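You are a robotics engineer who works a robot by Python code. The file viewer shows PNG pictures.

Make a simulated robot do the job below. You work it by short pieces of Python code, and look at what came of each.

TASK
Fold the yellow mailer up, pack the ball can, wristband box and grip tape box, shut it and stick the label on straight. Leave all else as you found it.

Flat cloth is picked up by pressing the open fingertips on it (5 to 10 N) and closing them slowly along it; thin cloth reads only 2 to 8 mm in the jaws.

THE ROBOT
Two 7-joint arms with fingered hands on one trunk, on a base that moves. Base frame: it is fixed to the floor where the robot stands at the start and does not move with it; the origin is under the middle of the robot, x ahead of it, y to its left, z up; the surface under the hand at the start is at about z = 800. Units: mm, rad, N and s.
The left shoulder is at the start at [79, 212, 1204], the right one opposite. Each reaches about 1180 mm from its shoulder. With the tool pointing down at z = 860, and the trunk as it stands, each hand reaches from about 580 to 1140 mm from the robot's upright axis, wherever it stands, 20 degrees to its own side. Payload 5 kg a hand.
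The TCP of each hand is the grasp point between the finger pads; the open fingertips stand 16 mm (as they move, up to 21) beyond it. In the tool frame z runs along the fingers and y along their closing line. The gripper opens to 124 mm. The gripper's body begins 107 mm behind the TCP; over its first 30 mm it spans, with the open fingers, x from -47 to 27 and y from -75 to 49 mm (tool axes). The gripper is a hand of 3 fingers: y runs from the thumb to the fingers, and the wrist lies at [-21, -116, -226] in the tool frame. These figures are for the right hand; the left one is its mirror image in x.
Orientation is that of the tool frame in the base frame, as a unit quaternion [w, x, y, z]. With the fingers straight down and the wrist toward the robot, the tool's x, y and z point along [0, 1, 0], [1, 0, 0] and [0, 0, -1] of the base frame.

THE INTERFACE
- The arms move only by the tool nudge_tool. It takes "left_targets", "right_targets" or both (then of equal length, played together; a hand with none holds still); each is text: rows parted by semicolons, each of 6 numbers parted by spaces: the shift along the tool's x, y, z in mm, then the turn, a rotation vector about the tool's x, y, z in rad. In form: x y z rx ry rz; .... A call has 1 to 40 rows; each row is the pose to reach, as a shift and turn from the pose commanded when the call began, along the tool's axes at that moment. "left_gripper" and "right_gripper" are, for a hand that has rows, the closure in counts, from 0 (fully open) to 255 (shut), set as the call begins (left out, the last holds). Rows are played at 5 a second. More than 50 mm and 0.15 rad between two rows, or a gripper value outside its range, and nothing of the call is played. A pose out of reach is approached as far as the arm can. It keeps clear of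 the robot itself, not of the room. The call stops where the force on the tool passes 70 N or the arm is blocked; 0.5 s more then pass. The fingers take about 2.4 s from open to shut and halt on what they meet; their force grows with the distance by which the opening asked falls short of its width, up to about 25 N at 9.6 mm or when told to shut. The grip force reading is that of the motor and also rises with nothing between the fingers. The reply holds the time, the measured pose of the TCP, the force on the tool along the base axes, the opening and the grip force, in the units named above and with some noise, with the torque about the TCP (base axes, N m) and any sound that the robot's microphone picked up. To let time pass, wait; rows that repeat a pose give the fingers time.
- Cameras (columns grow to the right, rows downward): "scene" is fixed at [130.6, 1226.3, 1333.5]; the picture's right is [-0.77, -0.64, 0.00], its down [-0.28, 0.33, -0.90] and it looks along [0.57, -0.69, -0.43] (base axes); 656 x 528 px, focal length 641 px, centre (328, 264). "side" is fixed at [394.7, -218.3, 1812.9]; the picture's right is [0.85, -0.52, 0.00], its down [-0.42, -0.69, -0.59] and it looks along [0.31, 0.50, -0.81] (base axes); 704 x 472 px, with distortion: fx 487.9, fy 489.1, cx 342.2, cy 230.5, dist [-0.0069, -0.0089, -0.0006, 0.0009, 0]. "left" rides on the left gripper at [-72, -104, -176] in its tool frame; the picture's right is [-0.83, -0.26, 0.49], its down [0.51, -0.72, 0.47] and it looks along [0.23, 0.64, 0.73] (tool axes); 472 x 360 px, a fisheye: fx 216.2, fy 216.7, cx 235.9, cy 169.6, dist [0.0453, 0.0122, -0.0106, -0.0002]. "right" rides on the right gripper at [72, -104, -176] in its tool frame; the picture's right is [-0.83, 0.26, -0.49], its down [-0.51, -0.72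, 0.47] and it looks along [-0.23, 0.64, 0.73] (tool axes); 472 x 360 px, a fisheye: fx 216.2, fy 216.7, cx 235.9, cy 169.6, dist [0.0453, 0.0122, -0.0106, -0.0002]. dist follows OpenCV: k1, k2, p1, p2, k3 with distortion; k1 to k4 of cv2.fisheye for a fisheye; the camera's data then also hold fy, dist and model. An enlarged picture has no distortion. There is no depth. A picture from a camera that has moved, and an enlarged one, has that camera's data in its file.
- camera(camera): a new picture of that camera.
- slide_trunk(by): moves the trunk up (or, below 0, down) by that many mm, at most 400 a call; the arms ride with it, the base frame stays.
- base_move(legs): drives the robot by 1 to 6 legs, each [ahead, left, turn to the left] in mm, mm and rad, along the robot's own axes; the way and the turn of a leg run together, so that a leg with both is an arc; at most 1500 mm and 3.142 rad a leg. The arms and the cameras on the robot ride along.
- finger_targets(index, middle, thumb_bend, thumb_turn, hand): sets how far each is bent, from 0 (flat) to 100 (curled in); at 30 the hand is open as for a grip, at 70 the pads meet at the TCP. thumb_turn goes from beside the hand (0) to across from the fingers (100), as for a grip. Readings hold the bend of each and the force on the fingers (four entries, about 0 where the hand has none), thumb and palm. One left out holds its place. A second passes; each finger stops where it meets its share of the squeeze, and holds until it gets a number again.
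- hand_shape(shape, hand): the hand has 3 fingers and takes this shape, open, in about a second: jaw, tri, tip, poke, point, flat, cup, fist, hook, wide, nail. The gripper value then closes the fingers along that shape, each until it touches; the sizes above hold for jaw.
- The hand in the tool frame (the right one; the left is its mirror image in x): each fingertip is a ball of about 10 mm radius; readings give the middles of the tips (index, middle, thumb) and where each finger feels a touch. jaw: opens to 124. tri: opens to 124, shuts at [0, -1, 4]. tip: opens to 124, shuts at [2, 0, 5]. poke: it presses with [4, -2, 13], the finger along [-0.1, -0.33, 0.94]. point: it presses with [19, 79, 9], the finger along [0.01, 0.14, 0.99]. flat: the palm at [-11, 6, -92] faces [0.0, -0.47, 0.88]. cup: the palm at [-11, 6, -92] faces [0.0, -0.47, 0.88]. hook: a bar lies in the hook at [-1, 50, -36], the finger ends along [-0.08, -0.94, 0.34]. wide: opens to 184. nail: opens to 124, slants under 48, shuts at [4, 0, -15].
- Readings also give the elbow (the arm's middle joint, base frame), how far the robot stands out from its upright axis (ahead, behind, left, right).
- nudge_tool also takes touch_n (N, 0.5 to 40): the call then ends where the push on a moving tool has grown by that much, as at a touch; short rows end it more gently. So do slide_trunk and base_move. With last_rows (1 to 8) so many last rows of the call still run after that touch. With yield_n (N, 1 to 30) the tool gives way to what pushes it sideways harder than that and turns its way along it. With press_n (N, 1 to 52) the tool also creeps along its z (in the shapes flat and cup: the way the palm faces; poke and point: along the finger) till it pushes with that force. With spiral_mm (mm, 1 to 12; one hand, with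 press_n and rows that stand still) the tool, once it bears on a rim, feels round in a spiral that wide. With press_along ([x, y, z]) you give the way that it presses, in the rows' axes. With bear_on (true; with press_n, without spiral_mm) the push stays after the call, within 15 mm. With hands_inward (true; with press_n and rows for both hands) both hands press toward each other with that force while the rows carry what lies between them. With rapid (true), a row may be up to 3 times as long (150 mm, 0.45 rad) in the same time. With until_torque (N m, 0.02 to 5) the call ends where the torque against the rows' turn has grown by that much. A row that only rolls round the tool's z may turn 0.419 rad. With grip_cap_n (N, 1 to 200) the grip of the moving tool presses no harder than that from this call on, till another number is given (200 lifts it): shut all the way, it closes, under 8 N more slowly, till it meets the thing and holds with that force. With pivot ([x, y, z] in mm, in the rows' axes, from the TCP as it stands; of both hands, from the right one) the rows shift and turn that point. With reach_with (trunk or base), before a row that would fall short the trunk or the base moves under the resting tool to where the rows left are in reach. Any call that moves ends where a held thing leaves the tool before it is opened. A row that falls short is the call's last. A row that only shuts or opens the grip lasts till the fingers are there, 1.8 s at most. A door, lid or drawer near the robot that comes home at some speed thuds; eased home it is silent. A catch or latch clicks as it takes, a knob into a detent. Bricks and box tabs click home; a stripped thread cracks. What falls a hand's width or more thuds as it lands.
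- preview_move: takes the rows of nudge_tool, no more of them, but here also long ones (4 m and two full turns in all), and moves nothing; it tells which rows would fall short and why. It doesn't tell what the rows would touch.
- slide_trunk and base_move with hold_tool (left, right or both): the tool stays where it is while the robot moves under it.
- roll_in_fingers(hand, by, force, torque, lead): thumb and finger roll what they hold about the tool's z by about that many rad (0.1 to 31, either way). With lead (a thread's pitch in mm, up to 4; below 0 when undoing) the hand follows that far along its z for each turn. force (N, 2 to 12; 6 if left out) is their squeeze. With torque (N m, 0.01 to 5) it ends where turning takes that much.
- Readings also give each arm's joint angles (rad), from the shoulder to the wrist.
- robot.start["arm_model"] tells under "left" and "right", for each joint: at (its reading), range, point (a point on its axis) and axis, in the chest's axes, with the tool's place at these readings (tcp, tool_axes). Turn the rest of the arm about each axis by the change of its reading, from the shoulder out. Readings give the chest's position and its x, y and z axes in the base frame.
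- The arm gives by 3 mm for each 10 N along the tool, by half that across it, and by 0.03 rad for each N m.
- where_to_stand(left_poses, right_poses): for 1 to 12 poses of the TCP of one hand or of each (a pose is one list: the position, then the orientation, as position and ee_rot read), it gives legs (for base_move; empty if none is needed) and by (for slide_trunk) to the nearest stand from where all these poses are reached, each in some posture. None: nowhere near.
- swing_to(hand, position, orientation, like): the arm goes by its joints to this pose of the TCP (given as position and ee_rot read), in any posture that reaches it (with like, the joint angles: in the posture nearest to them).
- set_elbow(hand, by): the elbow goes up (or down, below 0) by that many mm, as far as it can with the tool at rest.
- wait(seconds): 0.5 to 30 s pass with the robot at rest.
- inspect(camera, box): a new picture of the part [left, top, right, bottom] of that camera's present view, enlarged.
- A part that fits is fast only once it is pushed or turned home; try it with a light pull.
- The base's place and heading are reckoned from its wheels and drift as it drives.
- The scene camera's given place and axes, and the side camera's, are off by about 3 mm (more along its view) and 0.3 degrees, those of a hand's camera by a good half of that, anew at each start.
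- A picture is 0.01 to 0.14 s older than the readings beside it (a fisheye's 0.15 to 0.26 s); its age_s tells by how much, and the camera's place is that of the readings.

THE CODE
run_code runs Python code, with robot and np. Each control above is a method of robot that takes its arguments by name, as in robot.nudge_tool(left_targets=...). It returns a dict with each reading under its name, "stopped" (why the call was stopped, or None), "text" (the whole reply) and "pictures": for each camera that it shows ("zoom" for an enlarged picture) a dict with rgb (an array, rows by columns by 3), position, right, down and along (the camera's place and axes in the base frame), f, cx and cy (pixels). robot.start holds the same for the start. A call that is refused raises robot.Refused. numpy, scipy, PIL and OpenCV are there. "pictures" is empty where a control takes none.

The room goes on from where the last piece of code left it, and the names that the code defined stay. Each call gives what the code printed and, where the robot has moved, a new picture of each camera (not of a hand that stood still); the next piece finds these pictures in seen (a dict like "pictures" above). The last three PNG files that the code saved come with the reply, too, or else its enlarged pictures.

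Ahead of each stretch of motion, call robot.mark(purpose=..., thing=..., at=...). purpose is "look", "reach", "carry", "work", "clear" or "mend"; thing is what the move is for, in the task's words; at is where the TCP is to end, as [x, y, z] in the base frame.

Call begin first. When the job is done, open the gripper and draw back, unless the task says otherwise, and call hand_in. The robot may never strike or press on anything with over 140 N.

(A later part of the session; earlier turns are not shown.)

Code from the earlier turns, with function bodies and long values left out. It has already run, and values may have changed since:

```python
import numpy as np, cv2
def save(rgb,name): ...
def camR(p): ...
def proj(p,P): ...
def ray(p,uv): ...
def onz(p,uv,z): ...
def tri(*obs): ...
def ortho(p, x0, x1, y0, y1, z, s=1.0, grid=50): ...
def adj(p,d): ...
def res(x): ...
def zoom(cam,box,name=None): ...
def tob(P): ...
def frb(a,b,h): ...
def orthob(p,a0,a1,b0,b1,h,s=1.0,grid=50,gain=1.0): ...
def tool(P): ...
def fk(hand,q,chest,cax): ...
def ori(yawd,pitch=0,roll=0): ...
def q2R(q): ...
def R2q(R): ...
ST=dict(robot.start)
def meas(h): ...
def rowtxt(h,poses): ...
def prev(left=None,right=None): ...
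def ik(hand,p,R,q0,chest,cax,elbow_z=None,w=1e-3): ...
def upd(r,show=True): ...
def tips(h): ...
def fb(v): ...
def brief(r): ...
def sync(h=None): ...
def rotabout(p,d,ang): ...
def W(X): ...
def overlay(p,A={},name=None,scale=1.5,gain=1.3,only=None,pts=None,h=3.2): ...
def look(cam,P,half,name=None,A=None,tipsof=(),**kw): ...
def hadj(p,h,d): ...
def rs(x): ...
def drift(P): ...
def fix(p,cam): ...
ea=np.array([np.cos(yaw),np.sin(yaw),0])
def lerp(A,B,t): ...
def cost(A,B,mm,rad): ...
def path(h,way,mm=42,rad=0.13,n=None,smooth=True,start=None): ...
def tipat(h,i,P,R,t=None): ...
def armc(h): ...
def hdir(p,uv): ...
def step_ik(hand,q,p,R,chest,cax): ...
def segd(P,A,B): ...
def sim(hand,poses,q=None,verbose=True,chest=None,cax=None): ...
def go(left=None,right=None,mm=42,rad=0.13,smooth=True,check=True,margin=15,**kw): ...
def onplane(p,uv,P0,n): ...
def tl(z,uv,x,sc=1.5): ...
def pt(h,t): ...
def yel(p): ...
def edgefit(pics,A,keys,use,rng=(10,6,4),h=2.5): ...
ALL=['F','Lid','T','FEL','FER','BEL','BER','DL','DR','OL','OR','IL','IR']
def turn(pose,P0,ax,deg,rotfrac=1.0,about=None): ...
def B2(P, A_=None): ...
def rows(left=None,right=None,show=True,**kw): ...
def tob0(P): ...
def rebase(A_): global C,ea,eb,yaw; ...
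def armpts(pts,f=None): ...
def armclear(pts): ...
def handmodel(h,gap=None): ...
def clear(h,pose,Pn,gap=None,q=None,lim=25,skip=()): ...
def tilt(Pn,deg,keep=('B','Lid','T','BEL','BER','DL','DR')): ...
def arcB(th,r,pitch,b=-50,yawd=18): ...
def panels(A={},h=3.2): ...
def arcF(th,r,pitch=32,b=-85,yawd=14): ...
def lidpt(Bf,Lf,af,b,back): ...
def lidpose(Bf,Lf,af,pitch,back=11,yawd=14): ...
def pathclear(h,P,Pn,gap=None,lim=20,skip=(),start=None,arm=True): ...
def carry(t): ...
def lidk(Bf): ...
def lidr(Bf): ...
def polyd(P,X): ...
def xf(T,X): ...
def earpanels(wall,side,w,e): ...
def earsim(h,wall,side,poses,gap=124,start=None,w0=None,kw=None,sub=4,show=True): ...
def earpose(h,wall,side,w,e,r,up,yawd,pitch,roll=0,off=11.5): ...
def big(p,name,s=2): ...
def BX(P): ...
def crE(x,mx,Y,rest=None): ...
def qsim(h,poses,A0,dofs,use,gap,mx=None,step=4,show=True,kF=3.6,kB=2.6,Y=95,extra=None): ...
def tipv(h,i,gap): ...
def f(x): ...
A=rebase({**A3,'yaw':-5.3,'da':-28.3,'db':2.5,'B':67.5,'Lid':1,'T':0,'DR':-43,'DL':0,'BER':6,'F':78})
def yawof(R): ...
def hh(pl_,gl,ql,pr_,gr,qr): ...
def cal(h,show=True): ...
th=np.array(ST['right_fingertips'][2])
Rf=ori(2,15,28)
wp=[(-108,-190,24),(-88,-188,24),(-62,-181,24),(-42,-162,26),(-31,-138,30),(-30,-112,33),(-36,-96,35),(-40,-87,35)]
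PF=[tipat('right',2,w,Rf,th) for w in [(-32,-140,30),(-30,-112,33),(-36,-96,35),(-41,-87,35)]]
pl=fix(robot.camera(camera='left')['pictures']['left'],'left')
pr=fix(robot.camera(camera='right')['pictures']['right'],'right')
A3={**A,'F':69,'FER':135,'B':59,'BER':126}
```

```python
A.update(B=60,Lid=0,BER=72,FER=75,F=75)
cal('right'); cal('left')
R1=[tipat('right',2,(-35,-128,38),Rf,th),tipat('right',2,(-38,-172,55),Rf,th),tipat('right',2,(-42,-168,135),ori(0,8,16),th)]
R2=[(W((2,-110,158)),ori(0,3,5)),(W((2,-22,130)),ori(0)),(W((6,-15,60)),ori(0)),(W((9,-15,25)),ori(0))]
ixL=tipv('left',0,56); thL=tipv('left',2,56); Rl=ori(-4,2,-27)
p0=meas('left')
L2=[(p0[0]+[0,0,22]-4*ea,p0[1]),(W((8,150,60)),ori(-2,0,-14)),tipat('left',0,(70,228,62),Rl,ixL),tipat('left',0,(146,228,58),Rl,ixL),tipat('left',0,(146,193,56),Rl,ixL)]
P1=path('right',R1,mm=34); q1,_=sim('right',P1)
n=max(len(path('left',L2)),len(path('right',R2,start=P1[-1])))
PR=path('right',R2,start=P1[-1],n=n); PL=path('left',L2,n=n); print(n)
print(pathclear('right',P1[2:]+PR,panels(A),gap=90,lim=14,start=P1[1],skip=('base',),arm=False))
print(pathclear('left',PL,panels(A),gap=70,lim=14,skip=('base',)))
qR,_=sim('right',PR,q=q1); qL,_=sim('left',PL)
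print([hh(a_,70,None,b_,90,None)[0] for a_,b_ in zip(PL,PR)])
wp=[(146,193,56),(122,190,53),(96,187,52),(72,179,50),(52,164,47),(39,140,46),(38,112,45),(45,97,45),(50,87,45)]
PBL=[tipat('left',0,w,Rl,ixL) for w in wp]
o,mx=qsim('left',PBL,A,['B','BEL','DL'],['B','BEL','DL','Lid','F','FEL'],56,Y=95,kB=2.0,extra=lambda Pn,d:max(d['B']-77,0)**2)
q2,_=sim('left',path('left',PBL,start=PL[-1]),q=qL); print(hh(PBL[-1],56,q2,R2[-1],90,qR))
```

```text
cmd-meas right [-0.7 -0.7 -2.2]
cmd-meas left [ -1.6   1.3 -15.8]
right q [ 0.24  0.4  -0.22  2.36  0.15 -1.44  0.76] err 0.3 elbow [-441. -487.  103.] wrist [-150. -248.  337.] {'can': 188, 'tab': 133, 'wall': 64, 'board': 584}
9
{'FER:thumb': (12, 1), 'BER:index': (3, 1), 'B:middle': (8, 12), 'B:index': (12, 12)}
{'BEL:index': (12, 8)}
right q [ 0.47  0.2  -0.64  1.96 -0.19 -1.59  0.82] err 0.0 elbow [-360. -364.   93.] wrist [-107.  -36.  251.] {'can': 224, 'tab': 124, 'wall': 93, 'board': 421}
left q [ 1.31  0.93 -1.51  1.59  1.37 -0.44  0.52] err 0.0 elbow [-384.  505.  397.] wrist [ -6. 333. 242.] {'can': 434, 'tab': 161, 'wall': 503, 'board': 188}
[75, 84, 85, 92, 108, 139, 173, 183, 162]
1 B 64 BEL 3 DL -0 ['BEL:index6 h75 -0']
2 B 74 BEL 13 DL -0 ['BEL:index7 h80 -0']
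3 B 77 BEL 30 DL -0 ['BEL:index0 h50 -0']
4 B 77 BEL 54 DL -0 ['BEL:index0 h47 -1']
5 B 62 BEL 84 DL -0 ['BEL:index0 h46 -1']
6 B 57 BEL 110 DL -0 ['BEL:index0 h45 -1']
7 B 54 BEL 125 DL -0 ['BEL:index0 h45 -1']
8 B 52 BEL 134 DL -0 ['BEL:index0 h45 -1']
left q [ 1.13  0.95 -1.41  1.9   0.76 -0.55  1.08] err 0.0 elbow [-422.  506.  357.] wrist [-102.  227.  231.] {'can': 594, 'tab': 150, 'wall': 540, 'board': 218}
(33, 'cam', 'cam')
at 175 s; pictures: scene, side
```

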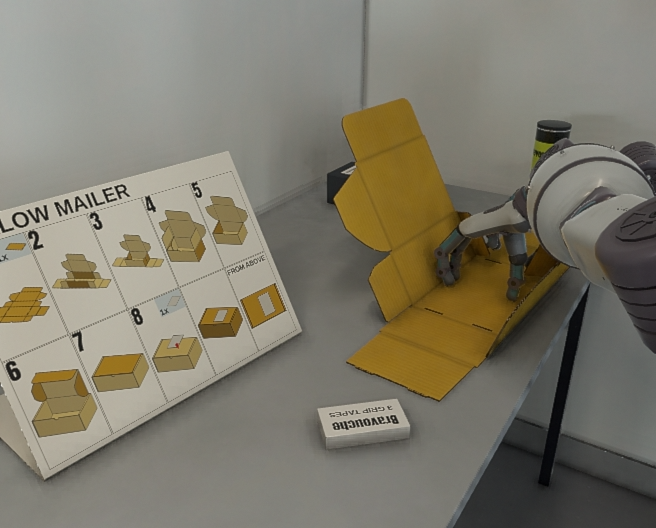

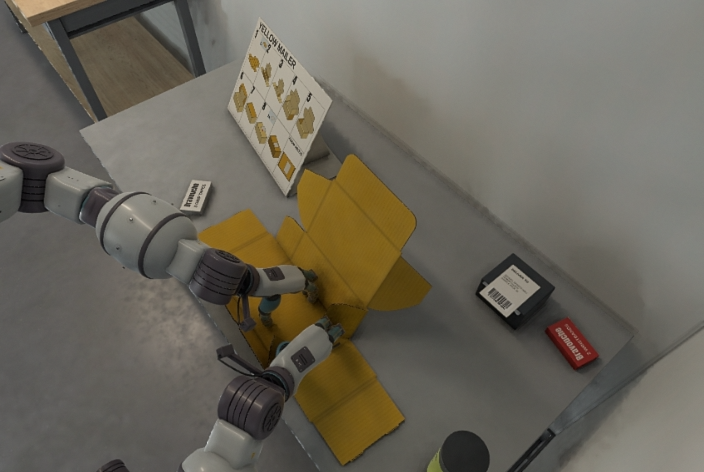

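```python
R1=[tipat('right',2,(-35,-128,38),Rf,th),tipat('right',2,(-36,-180,52),Rf,th),tipat('right',2,(-36,-176,138),ori(0,8,14),th)]
robot.mark(purpose='clear',thing='right ears of the yellow mailer',at=[float(v) for v in R1[-1][0]])
r=go(right=R1,mm=30)
pl=fix(robot.camera(camera='left')['pictures']['left'],'left'); pr=fix(robot.camera(camera='right')['pictures']['right'],'right'); z2=look('side',(0,-50,80),300)
A3=edgefit([pl,pr,z2],A,['B','BER','F','FER','Lid','yaw','da','db'],ALL)
overlay(pr,A3,'a1.png',scale=2.2,pts=tips('left')+tips('right'));overlay(pl,A3,'a3.png',scale=2.2,pts=tips('left')+tips('right')); overlay(z2,A3,'a2.png',scale=1.5)
```

```text
t 177.0 stopped: None ["right joints allow a turn about the tool's z of: [1.396, -4.538]", 'stops so far: 1']
  l tcp [10.8  5.9 19.9] F [-4.1  3.2 31.5] gap 89.6 ff [0.1, 18.6, 0.0, 0.0, 13.5, 0.0] elb [-317.  411.  296.] 
     tips [[65.5, -2.2, 15.1], [65.1, 22.4, 15.4], [-45.4, 4.6, 15.8]]
  r tcp [   2.8 -178.2  144.9] F [-0.7 -0.2 -0.1] gap 55.9 ff [0.1, 0.1, 0.1, 0.0, 0.1, 0.0] elb [-431. -489.  102.] 
     tips [[40.2, -170.2, 147.2], [41.4, -193.0, 142.1], [-35.1, -176.1, 135.5]]
fit {'B': 60.41, 'BER': 70.76, 'F': 71.31, 'FER': -106.53, 'Lid': -0.2, 'yaw': -0.16, 'da': -1.16, 'db': -0.19} 405 med 0.84
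at 177 s; pictures: scene, right, side, a1.png, a3.png, a2.png
```

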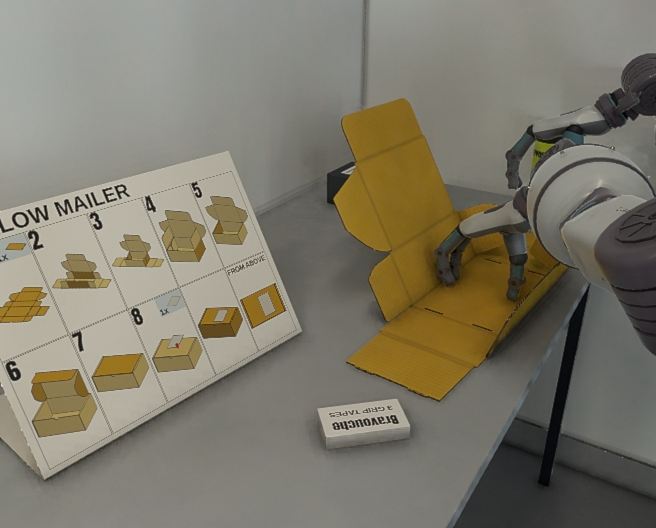

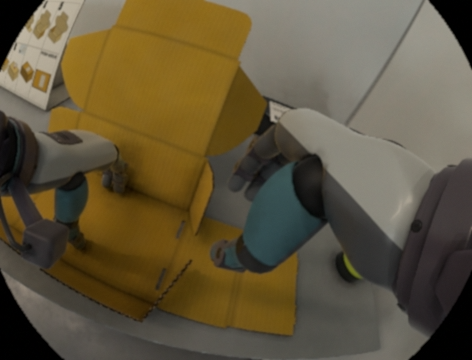

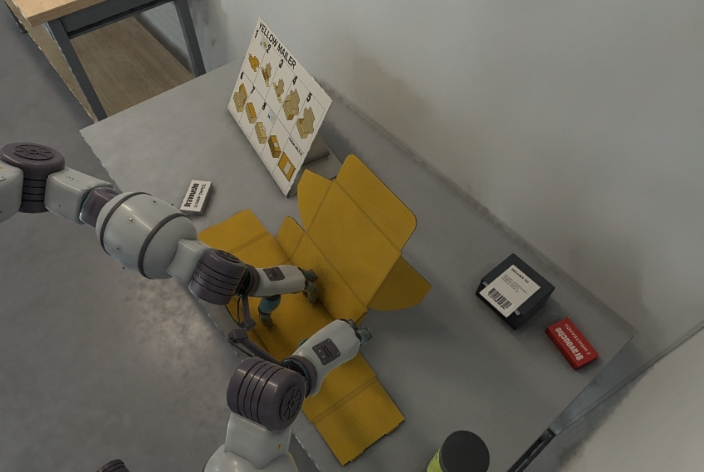

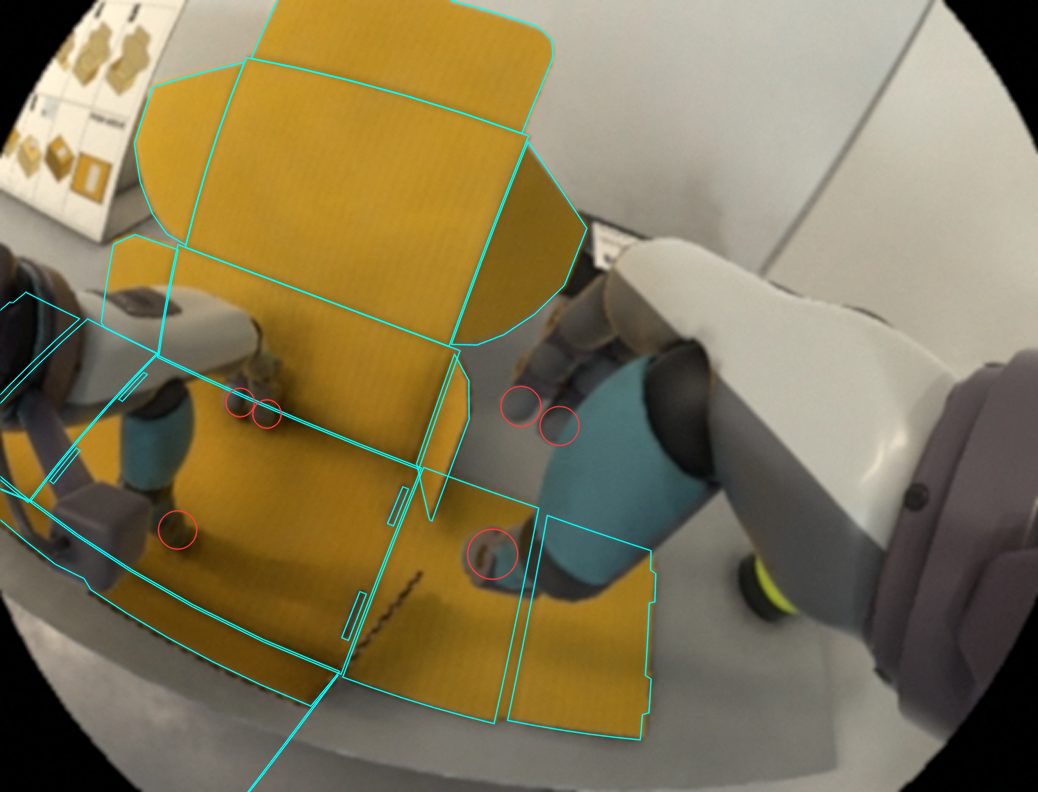

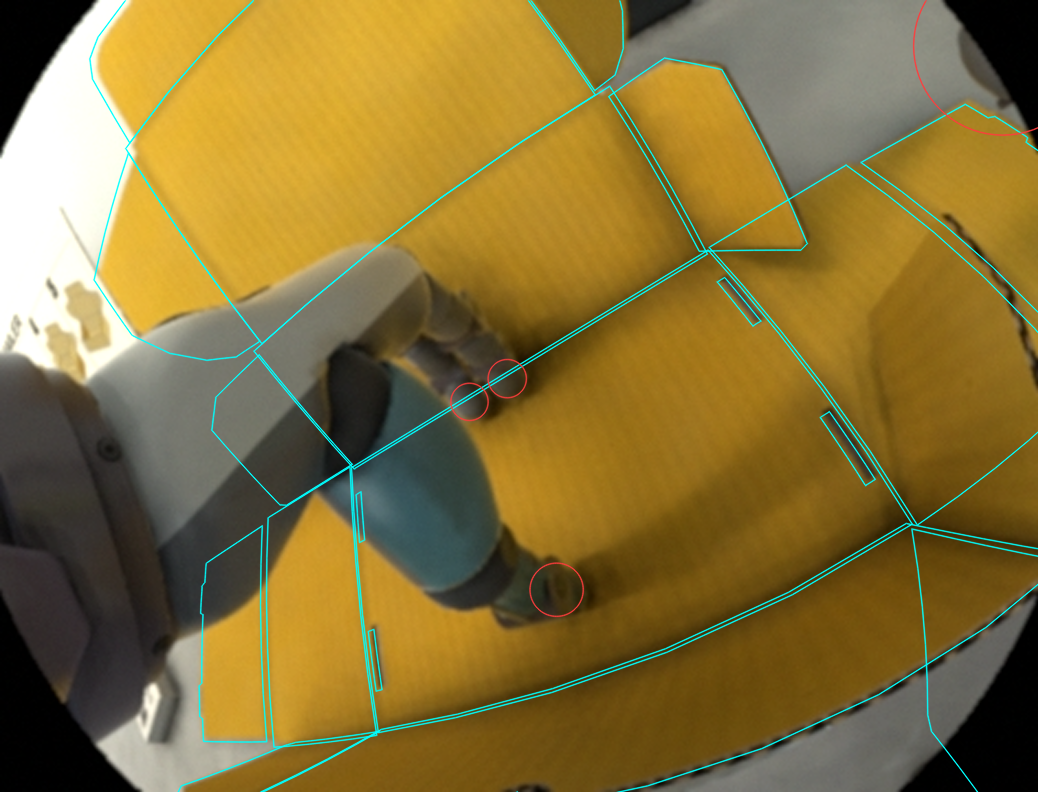

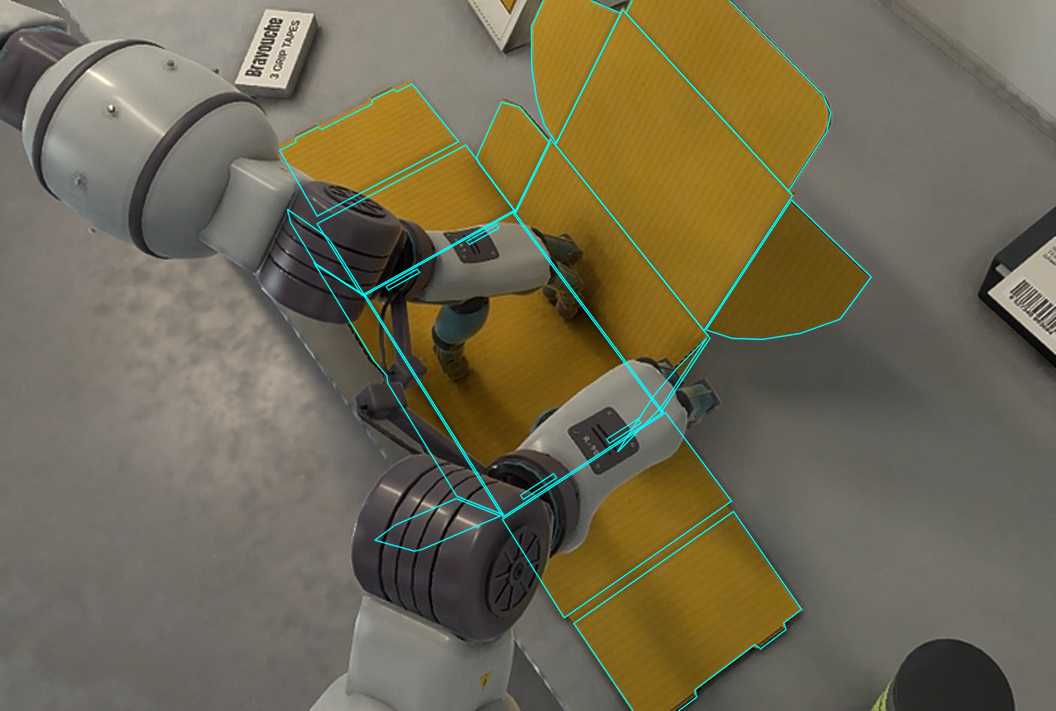

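```python
A.update(B=60.4,Lid=0,BER=71,FER=73,F=71.3); A=rebase({**A,'da':-1.0})
cal('right'); cal('left')
R2=[(W((3,-110,160)),ori(0,3,5)),(W((3,-24,132)),ori(0)),(W((7,-15,60)),ori(0)),(W((10,-15,25)),ori(0))]
p0=meas('left')
L2=[(p0[0]+[0,0,22]-4*ea,p0[1]),(W((8,150,60)),ori(-2,0,-14)),tipat('left',0,(70,230,62),Rl,ixL),tipat('left',0,(147,230,58),Rl,ixL),tipat('left',0,(147,193,56),Rl,ixL)]
robot.mark(purpose='reach',thing='back left ear of the mailer, and the base to hold it',at=[float(v) for v in L2[-1][0]])
r=go(left=L2,right=R2,left_gripper=177,right_gripper=70,mm=38)
pl=fix(robot.camera(camera='left')['pictures']['left'],'left'); pr=fix(robot.camera(camera='right')['pictures']['right'],'right')
overlay(pr,A,'a1.png',scale=2.2,pts=tips('left')+tips('right'));overlay(pl,A,'a3.png',scale=2.2,pts=tips('left')+tips('right'))
```

```text
cmd-meas right [-0.2  0.8  2. ]
cmd-meas left [ -1.6   1.4 -15.8]
t 180.2 stopped: None ["left joints allow a turn about the tool's z of: [0.0, -2.793]", "right joints allow a turn about the tool's z of: [1.396, -4.538]", 'stops so far: 1']
  l tcp [111.6 201.4  50.2] F [ 0.4  0.4 -0.6] gap 56.5 ff [0.0, 0.1, 0.0, 0.0, 0.0, 0.0] elb [-379.  502.  385.] 
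     tips [[147.8, 189.6, 50.6], [150.8, 211.6, 39.5], [72.9, 202.3, 46.3]]
  r tcp [  7.9 -16.4  24.5] F [-0.4 -0.3 -1.4] gap 91.0 ff [0.0, 0.0, 0.0, 0.0, 0.0, 0.0] elb [-342. -378.   95.] 
     tips [[61.9, -8.4, 19.1], [63.0, -32.2, 19.7], [-48.1, -16.6, 20.9]]
at 180 s; pictures: scene, right, left, side, a1.png, a3.png
```

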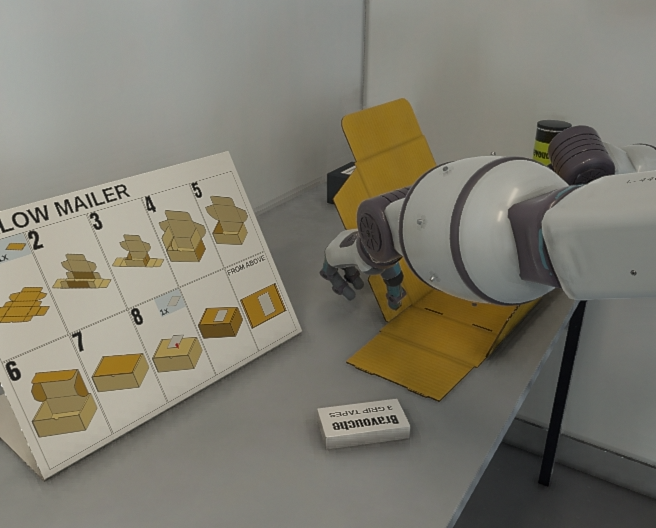

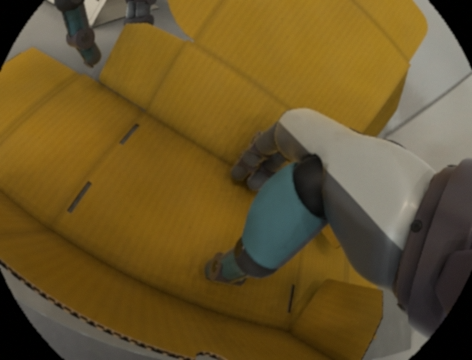

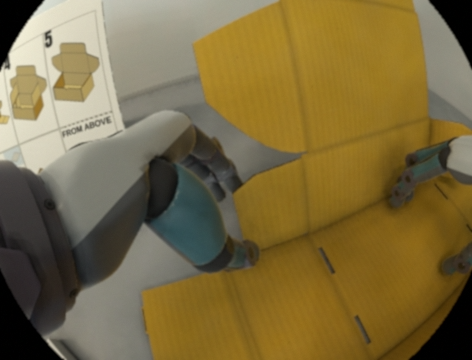

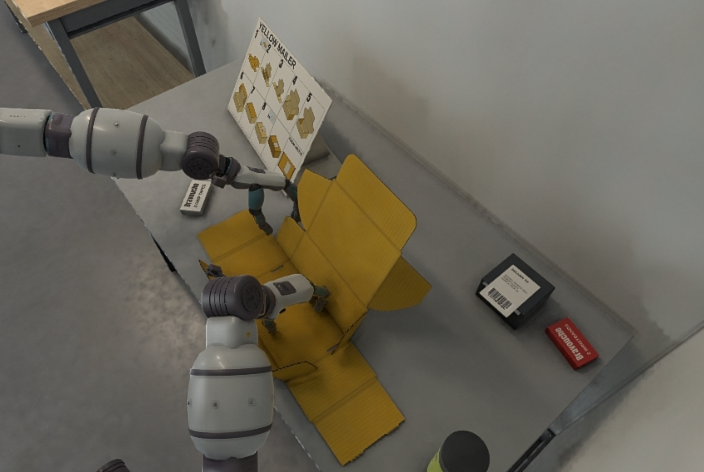

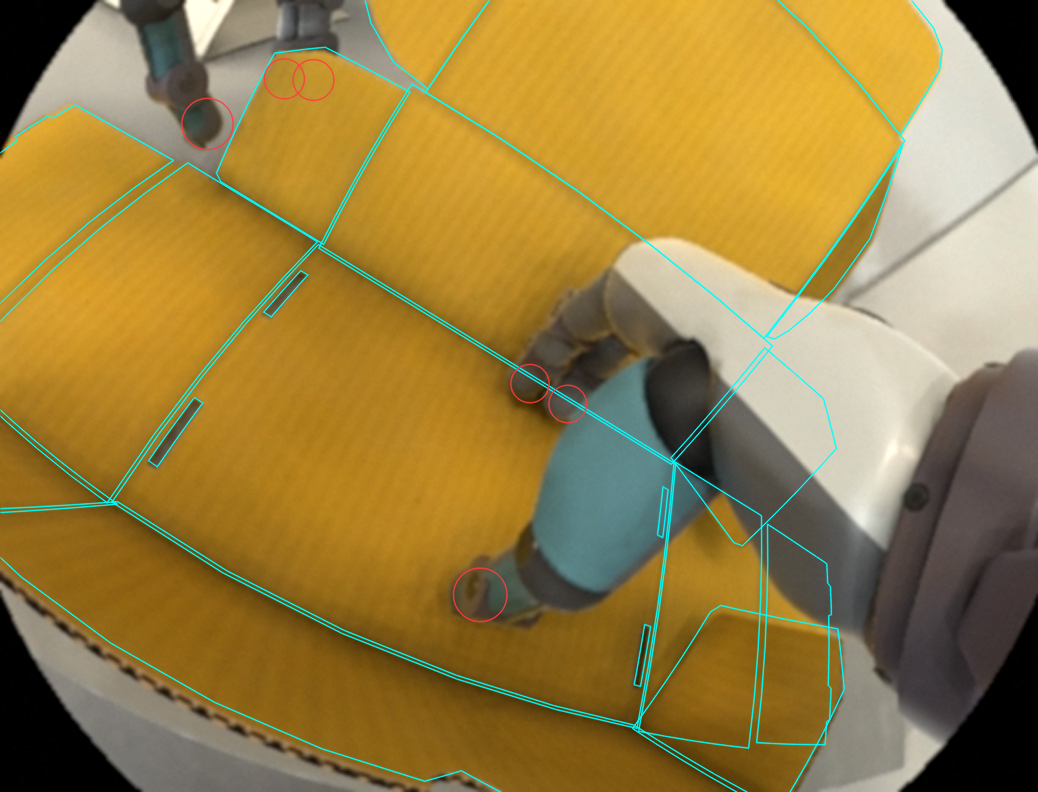

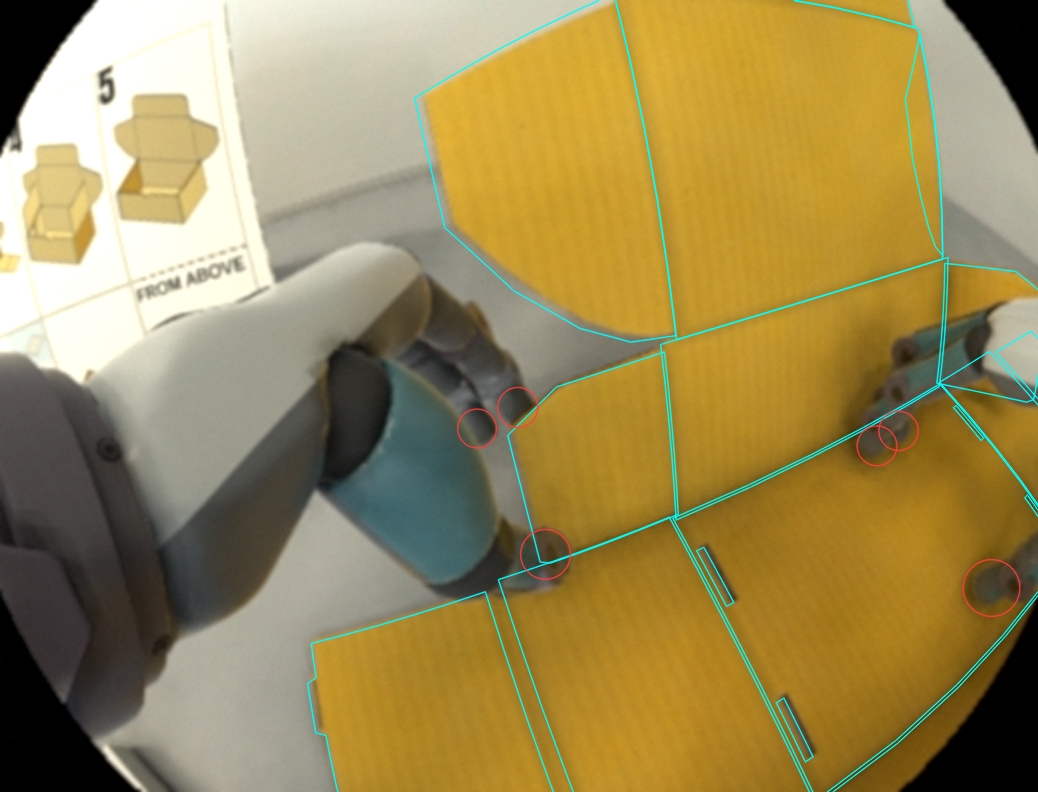

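```python
cal('right')
robot.mark(purpose='work',thing='hold the mailer base down',at=[float(v) for v in W((10,-15,18))])
r=rows(right=[(W((10,-15,24)),ori(0))]*3,press_n=32,bear_on=True)
cal('left'); ixL=np.array(ST['left_fingertips'][0]); thL=np.array(ST['left_fingertips'][2])
wp=[(122,190,53),(96,187,52),(72,179,50),(52,164,47),(40,142,46)]
PBL=[tipat('left',0,w,Rl,ixL) for w in wp]
robot.mark(purpose='work',thing='fold the back left ear in',at=[float(v) for v in tipat('left',0,(51,87,45),Rl,ixL)[0]])
r=go(left=PBL,mm=15)
pr=fix(robot.camera(camera='right')['pictures']['right'],'right')
overlay(pr,{**A,'B':66,'BEL':82},'a1.png',scale=2.2,pts=tips('left')+tips('right'))
```

```text
cmd-meas right [0.9 1.1 0.4]
t 181.3 stopped: None ["right joints allow a turn about the tool's z of: [1.396, -4.538]", 'stops so far: 1']
  l tcp [110.7 200.5  48.9] F [ 1.2  0.2 -0.4] gap 56.5 ff [0.0, 0.0, 0.1, 0.0, 0.0, 0.1] elb [-379.  502.  385.] 
     tips [[146.9, 188.7, 49.2], [149.8, 210.8, 38.1], [71.9, 201.4, 45.1]]
  r tcp [ 10.7 -17.4  18. ] F [ 1.2 -1.4 28.1] gap 90.1 ff [3.6, 11.7, 0.0, 0.0, 11.8, 0.1] elb [-348. -378.   96.] 
     tips [[64.8, -9.4, 13.1], [65.0, -32.8, 14.7], [-44.5, -16.6, 15.1]]
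cmd-meas left [0.2 2.7 3.2]
t 184.3 stopped: None ["left joints allow a turn about the tool's z of: [0.175, -2.443]", 'stops so far: 1']
  l tcp [  3.  154.2  45.7] F [-0.1  1.1  0.7] gap 56.4 ff [1.0, 0.1, 0.0, 0.1, 0.1, 0.0] elb [-450.  530.  380.] 
     tips [[39.2, 142.4, 46.5], [42.3, 164.5, 35.5], [-35.7, 155.1, 41.3]]
  r tcp [ 11.2 -17.   18.1] F [-0.6 -2.  30.8] gap 89.5 ff [6.6, 10.5, 0.1, 0.0, 13.7, 0.0] elb [-346. -377.   99.] 
     tips [[63.5, -8.4, 13.3], [65.6, -32.5, 15.0], [-45.7, -18.1, 13.3]]
at 184 s; pictures: scene, right, left, side, a1.png
```

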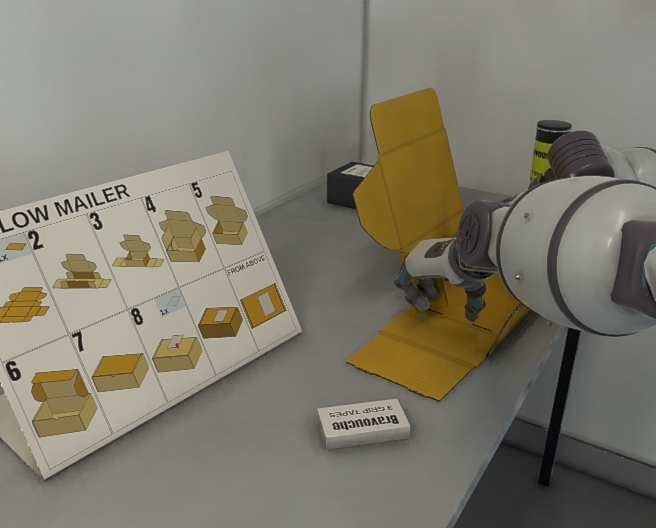

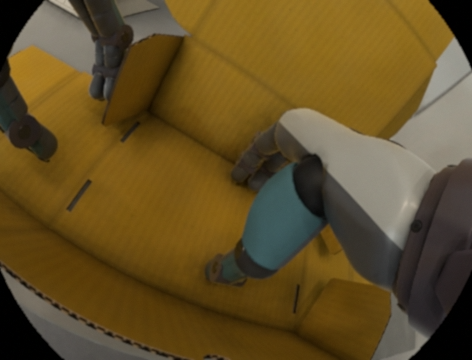

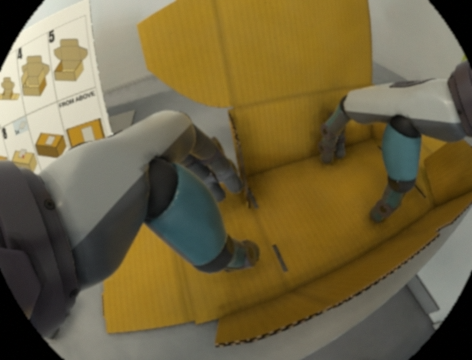

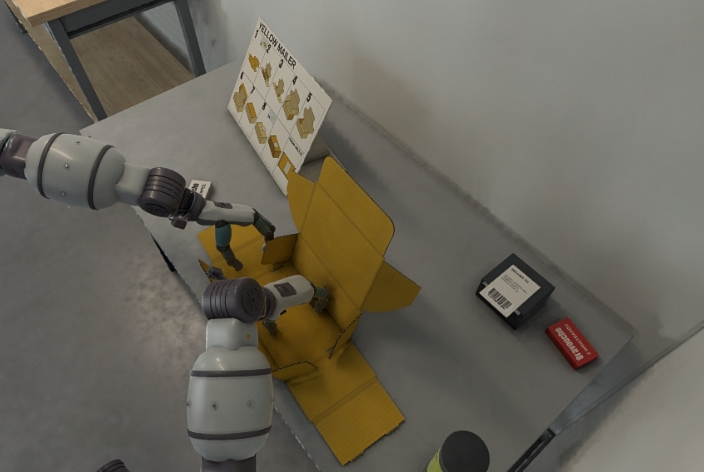

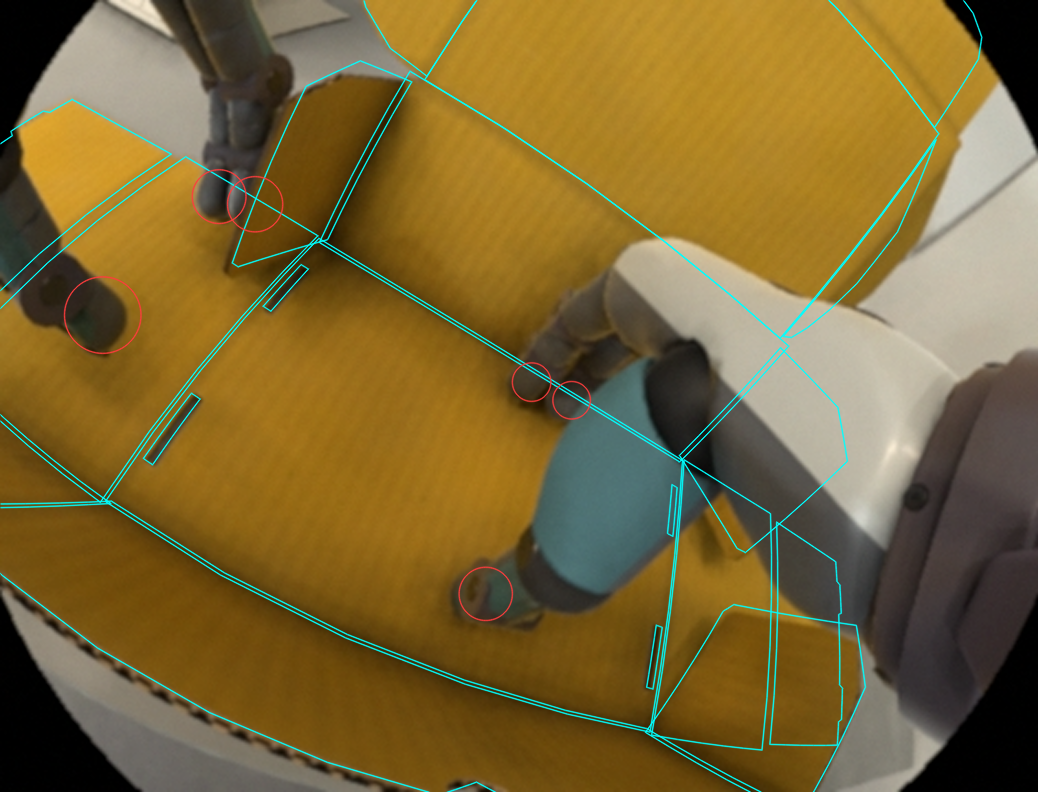

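```python
PBL=[tipat('left',0,w,Rl,ixL) for w in [(38,113,45),(45,97,45),(51,86,45)]]
r=go(left=PBL,mm=15)
pr=fix(robot.camera(camera='right')['pictures']['right'],'right')
overlay(pr,{**A,'B':60,'BEL':134},'a1.png',scale=2.2,pts=tips('left')+tips('right'))
Rfl=ori(-2,15,-28)
way=[tipat('left',2,(-36,120,42),Rl,thL),tipat('left',2,(-34,192,42),Rl,thL),tipat('left',2,(-54,229,32),Rfl,thL),tipat('left',2,(-116,227,26),Rfl,thL),tipat('left',2,(-114,192,24),Rfl,thL)]
P=path('left',way,mm=32); print(pathclear('left',P,panels({**A,'BEL':74}),gap=56,lim=12,skip=('BEL',)))
robot.mark(purpose='reach',thing='front left ear of the yellow mailer',at=[float(v) for v in way[-1][0]])
r=go(left=way,mm=32)
pl=fix(robot.camera(camera='left')['pictures']['left'],'left')
overlay(pl,{**A,'BEL':73},'a3.png',scale=2.2,pts=tips('left')+tips('right'))
```

```text
t 185.5 stopped: None ["left joints allow a turn about the tool's z of: [0.349, -2.443]", 'stops so far: 1']
  l tcp [15.5 96.6 46.2] F [-0.9  0.1  0.3] gap 55.8 ff [0.7, 0.1, 0.1, 0.0, 0.0, 0.0] elb [-421.  501.  348.] 
     tips [[52.2, 83.8, 47.5], [54.7, 106.9, 36.0], [-23.2, 97.5, 41.8]]
  r tcp [ 11.2 -17.3  18.1] F [-1.9 -2.  29.9] gap 89.4 ff [6.0, 9.8, 0.0, 0.1, 14.2, 0.0] elb [-346. -377.   99.] 
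     tips [[63.5, -8.7, 13.2], [65.5, -32.8, 14.9], [-45.2, -17.3, 13.6]]
{'FEL:thumb': (12, 7)}
t 187.7 stopped: None ["left joints allow a turn about the tool's z of: [5.411, -2.443]", 'stops so far: 1']
  l tcp [-75.6 198.9  37.1] F [-0.  -0.5 -0.2] gap 55.9 ff [0.0, 0.0, 0.0, 0.0, 0.0, 0.1] elb [-585.  539.  358.] 
     tips [[-37.8, 191.4, 44.9], [-36.8, 214.6, 34.4], [-112.3, 194.2, 25.2]]
  r tcp [ 11.  -17.3  18.1] F [-2.  -1.9 31.6] gap 90.1 ff [6.1, 10.3, 0.0, 0.0, 15.3, 0.0] elb [-348. -379.   95.] 
     tips [[63.3, -9.4, 13.5], [65.4, -32.7, 14.7], [-45.3, -17.1, 13.9]]
at 188 s; pictures: scene, left, side, a1.png, a3.png
```

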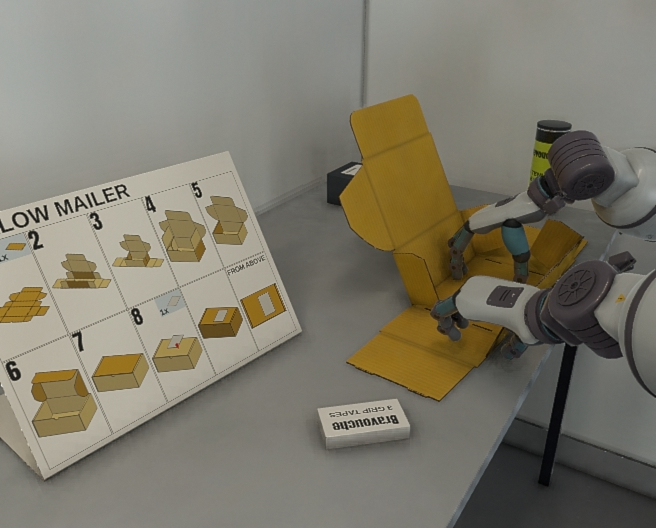

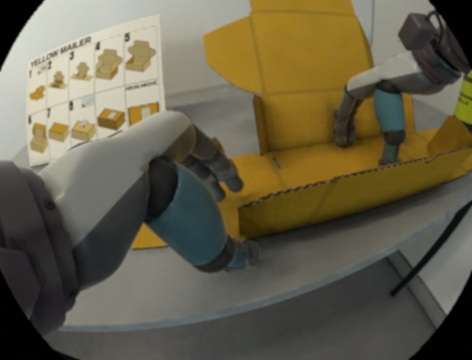

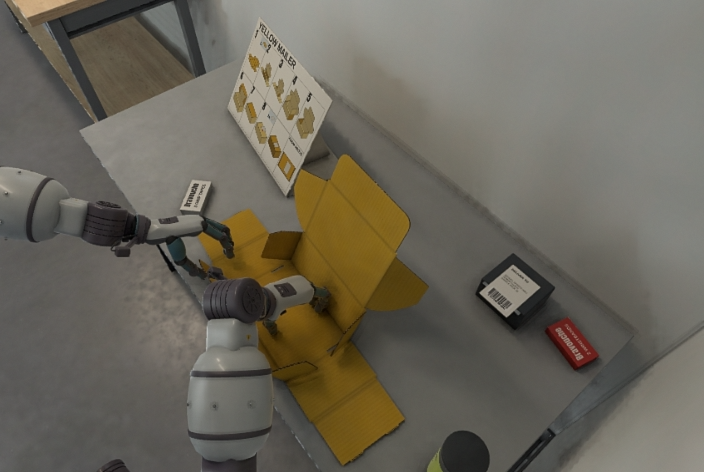

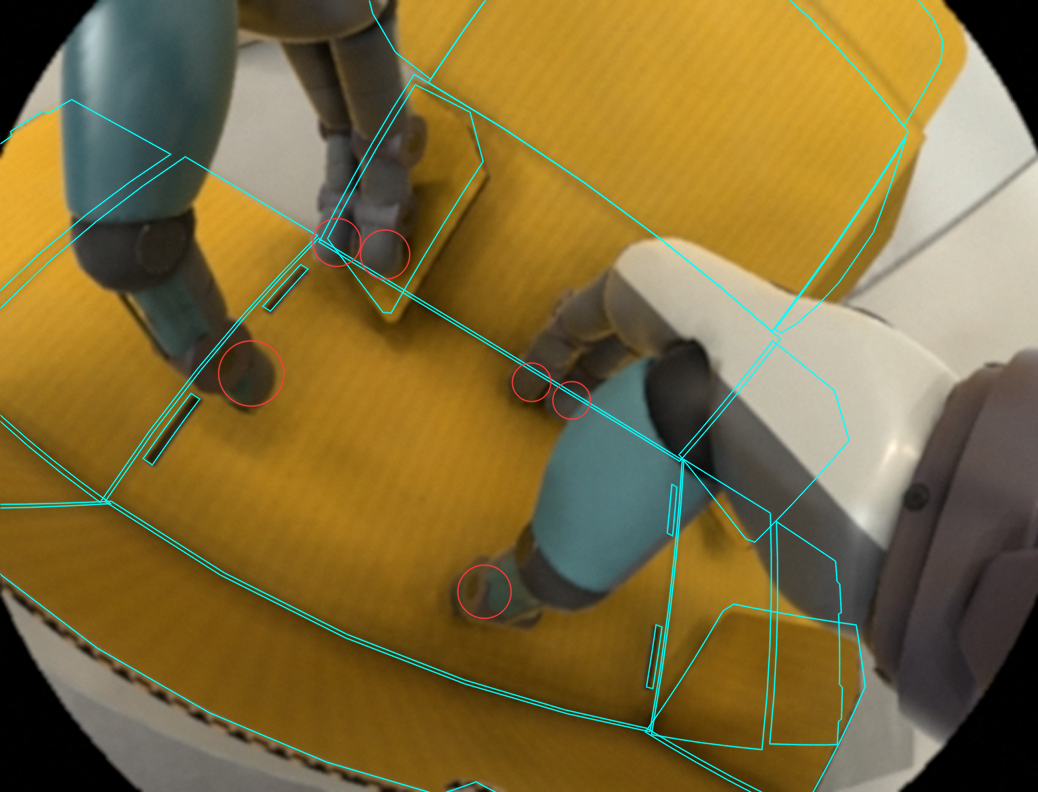

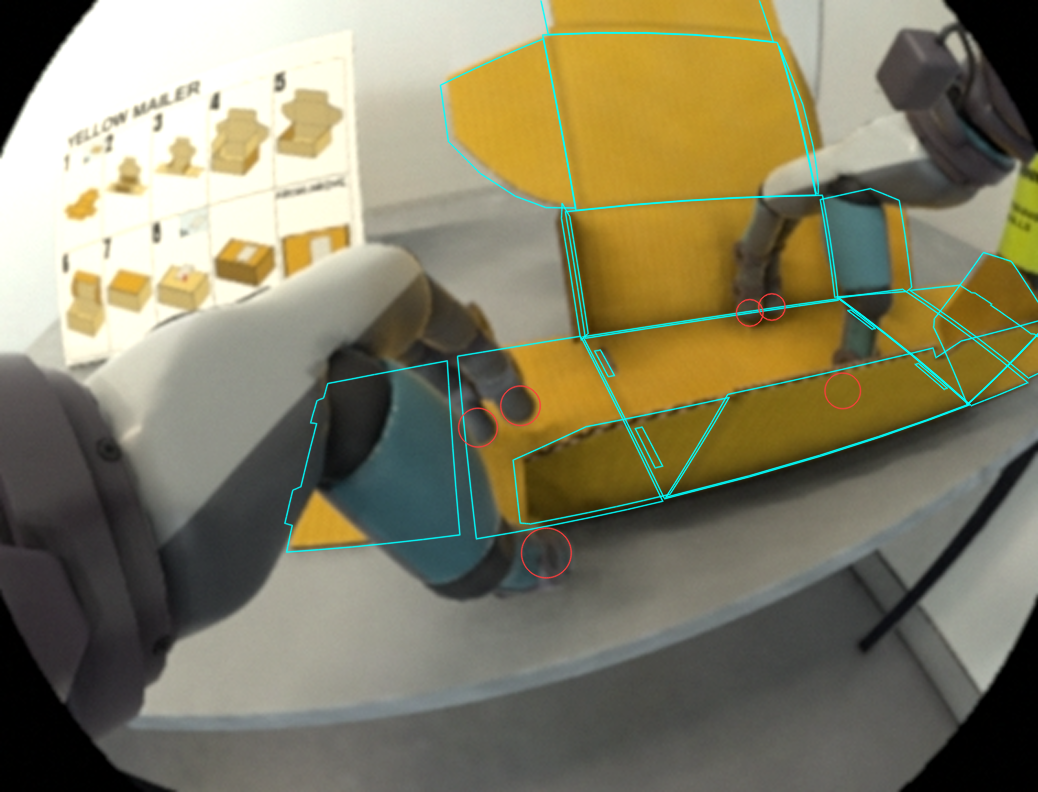

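```python
cal('left')
wp=[(-104,186,24),(-86,185,24),(-62,178,25),(-45,164,27),(-32,140,31),(-30,112,34),(-36,96,37),(-42,85,37)]
PFL=[tipat('left',2,w,Rfl,thL) for w in wp]
o,mx=qsim('left',PFL,{**A,'B':63,'BEL':73},['F','FEL','B','BEL'],['B','BEL','F','FEL','DL'],56,mx={'BEL':133},Y=95,kB=2.3)
q2,_=sim('left',path('left',PFL)); print(hh(PFL[-1],56,q2,meas('right'),90,ST['right_joint angles']))
robot.mark(purpose='work',thing='fold the front left ear in',at=[float(v) for v in PFL[-1][0]])
r=go(left=PFL,mm=15)
pl=fix(robot.camera(camera='left')['pictures']['left'],'left'); pr=fix(robot.camera(camera='right')['pictures']['right'],'right')
overlay(pr,{**A,**o[-1]},'a1.png',scale=2.2,pts=tips('left')+tips('right')); overlay(pl,{**A,**o[-1]},'a3.png',scale=2.2,pts=tips('left')+tips('right'))
```

```text
cmd-meas left [-1.5 -2.  -0.8]
1 F 74 FEL 12 B 63 BEL 76 ['FEL:thumb0 h23 -0']
2 F 76 FEL 35 B 63 BEL 76 ['FEL:thumb0 h24 -0']
3 F 75 FEL 57 B 63 BEL 76 ['FEL:thumb0 h26 -1']
4 F 72 FEL 84 B 64 BEL 86 ['BEL:index0 h52 -0', 'FEL:thumb0 h30 -1']
5 F 70 FEL 110 B 59 BEL 112 ['BEL:index0 h55 -0', 'FEL:thumb0 h33 -1']
6 F 68 FEL 125 B 57 BEL 121 ['BEL:index0 h58 -0', 'FEL:thumb0 h36 -1']
7 F 65 FEL 136 B 56 BEL 125 ['BEL:index0 h58 -0', 'FEL:thumb0 h36 -0']
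left q [ 0.75  0.95 -1.08  2.03  0.23 -0.57  1.38] err 0.0 elbow [-498.  491.  287.] wrist [-172.  203.  205.] {'can': 589, 'tab': 120, 'wall': 656, 'board': 309}
(38, 'cam', 'cam')
t 191.2 stopped: None ["left joints allow a turn about the tool's z of: [5.411, -2.269]", 'stops so far: 1']
  l tcp [-6.4 89.5 49.1] F [ 0.2 -0.3  0.6] gap 56.4 ff [1.0, 0.0, 0.0, 0.0, 0.8, 0.0] elb [-500.  488.  285.] 
     tips [[31.1, 82.8, 57.8], [32.4, 105.1, 46.4], [-43.1, 83.4, 37.5]]
  r tcp [ 10.9 -17.3  18.1] F [-0.3 -1.5 31.6] gap 90.2 ff [5.9, 11.0, 0.0, 0.0, 15.2, 0.0] elb [-346. -378.   98.] 
     tips [[63.2, -9.4, 13.5], [65.3, -32.7, 14.7], [-45.4, -17.1, 13.9]]
at 191 s; pictures: scene, left, side, a1.png, a3.png
```

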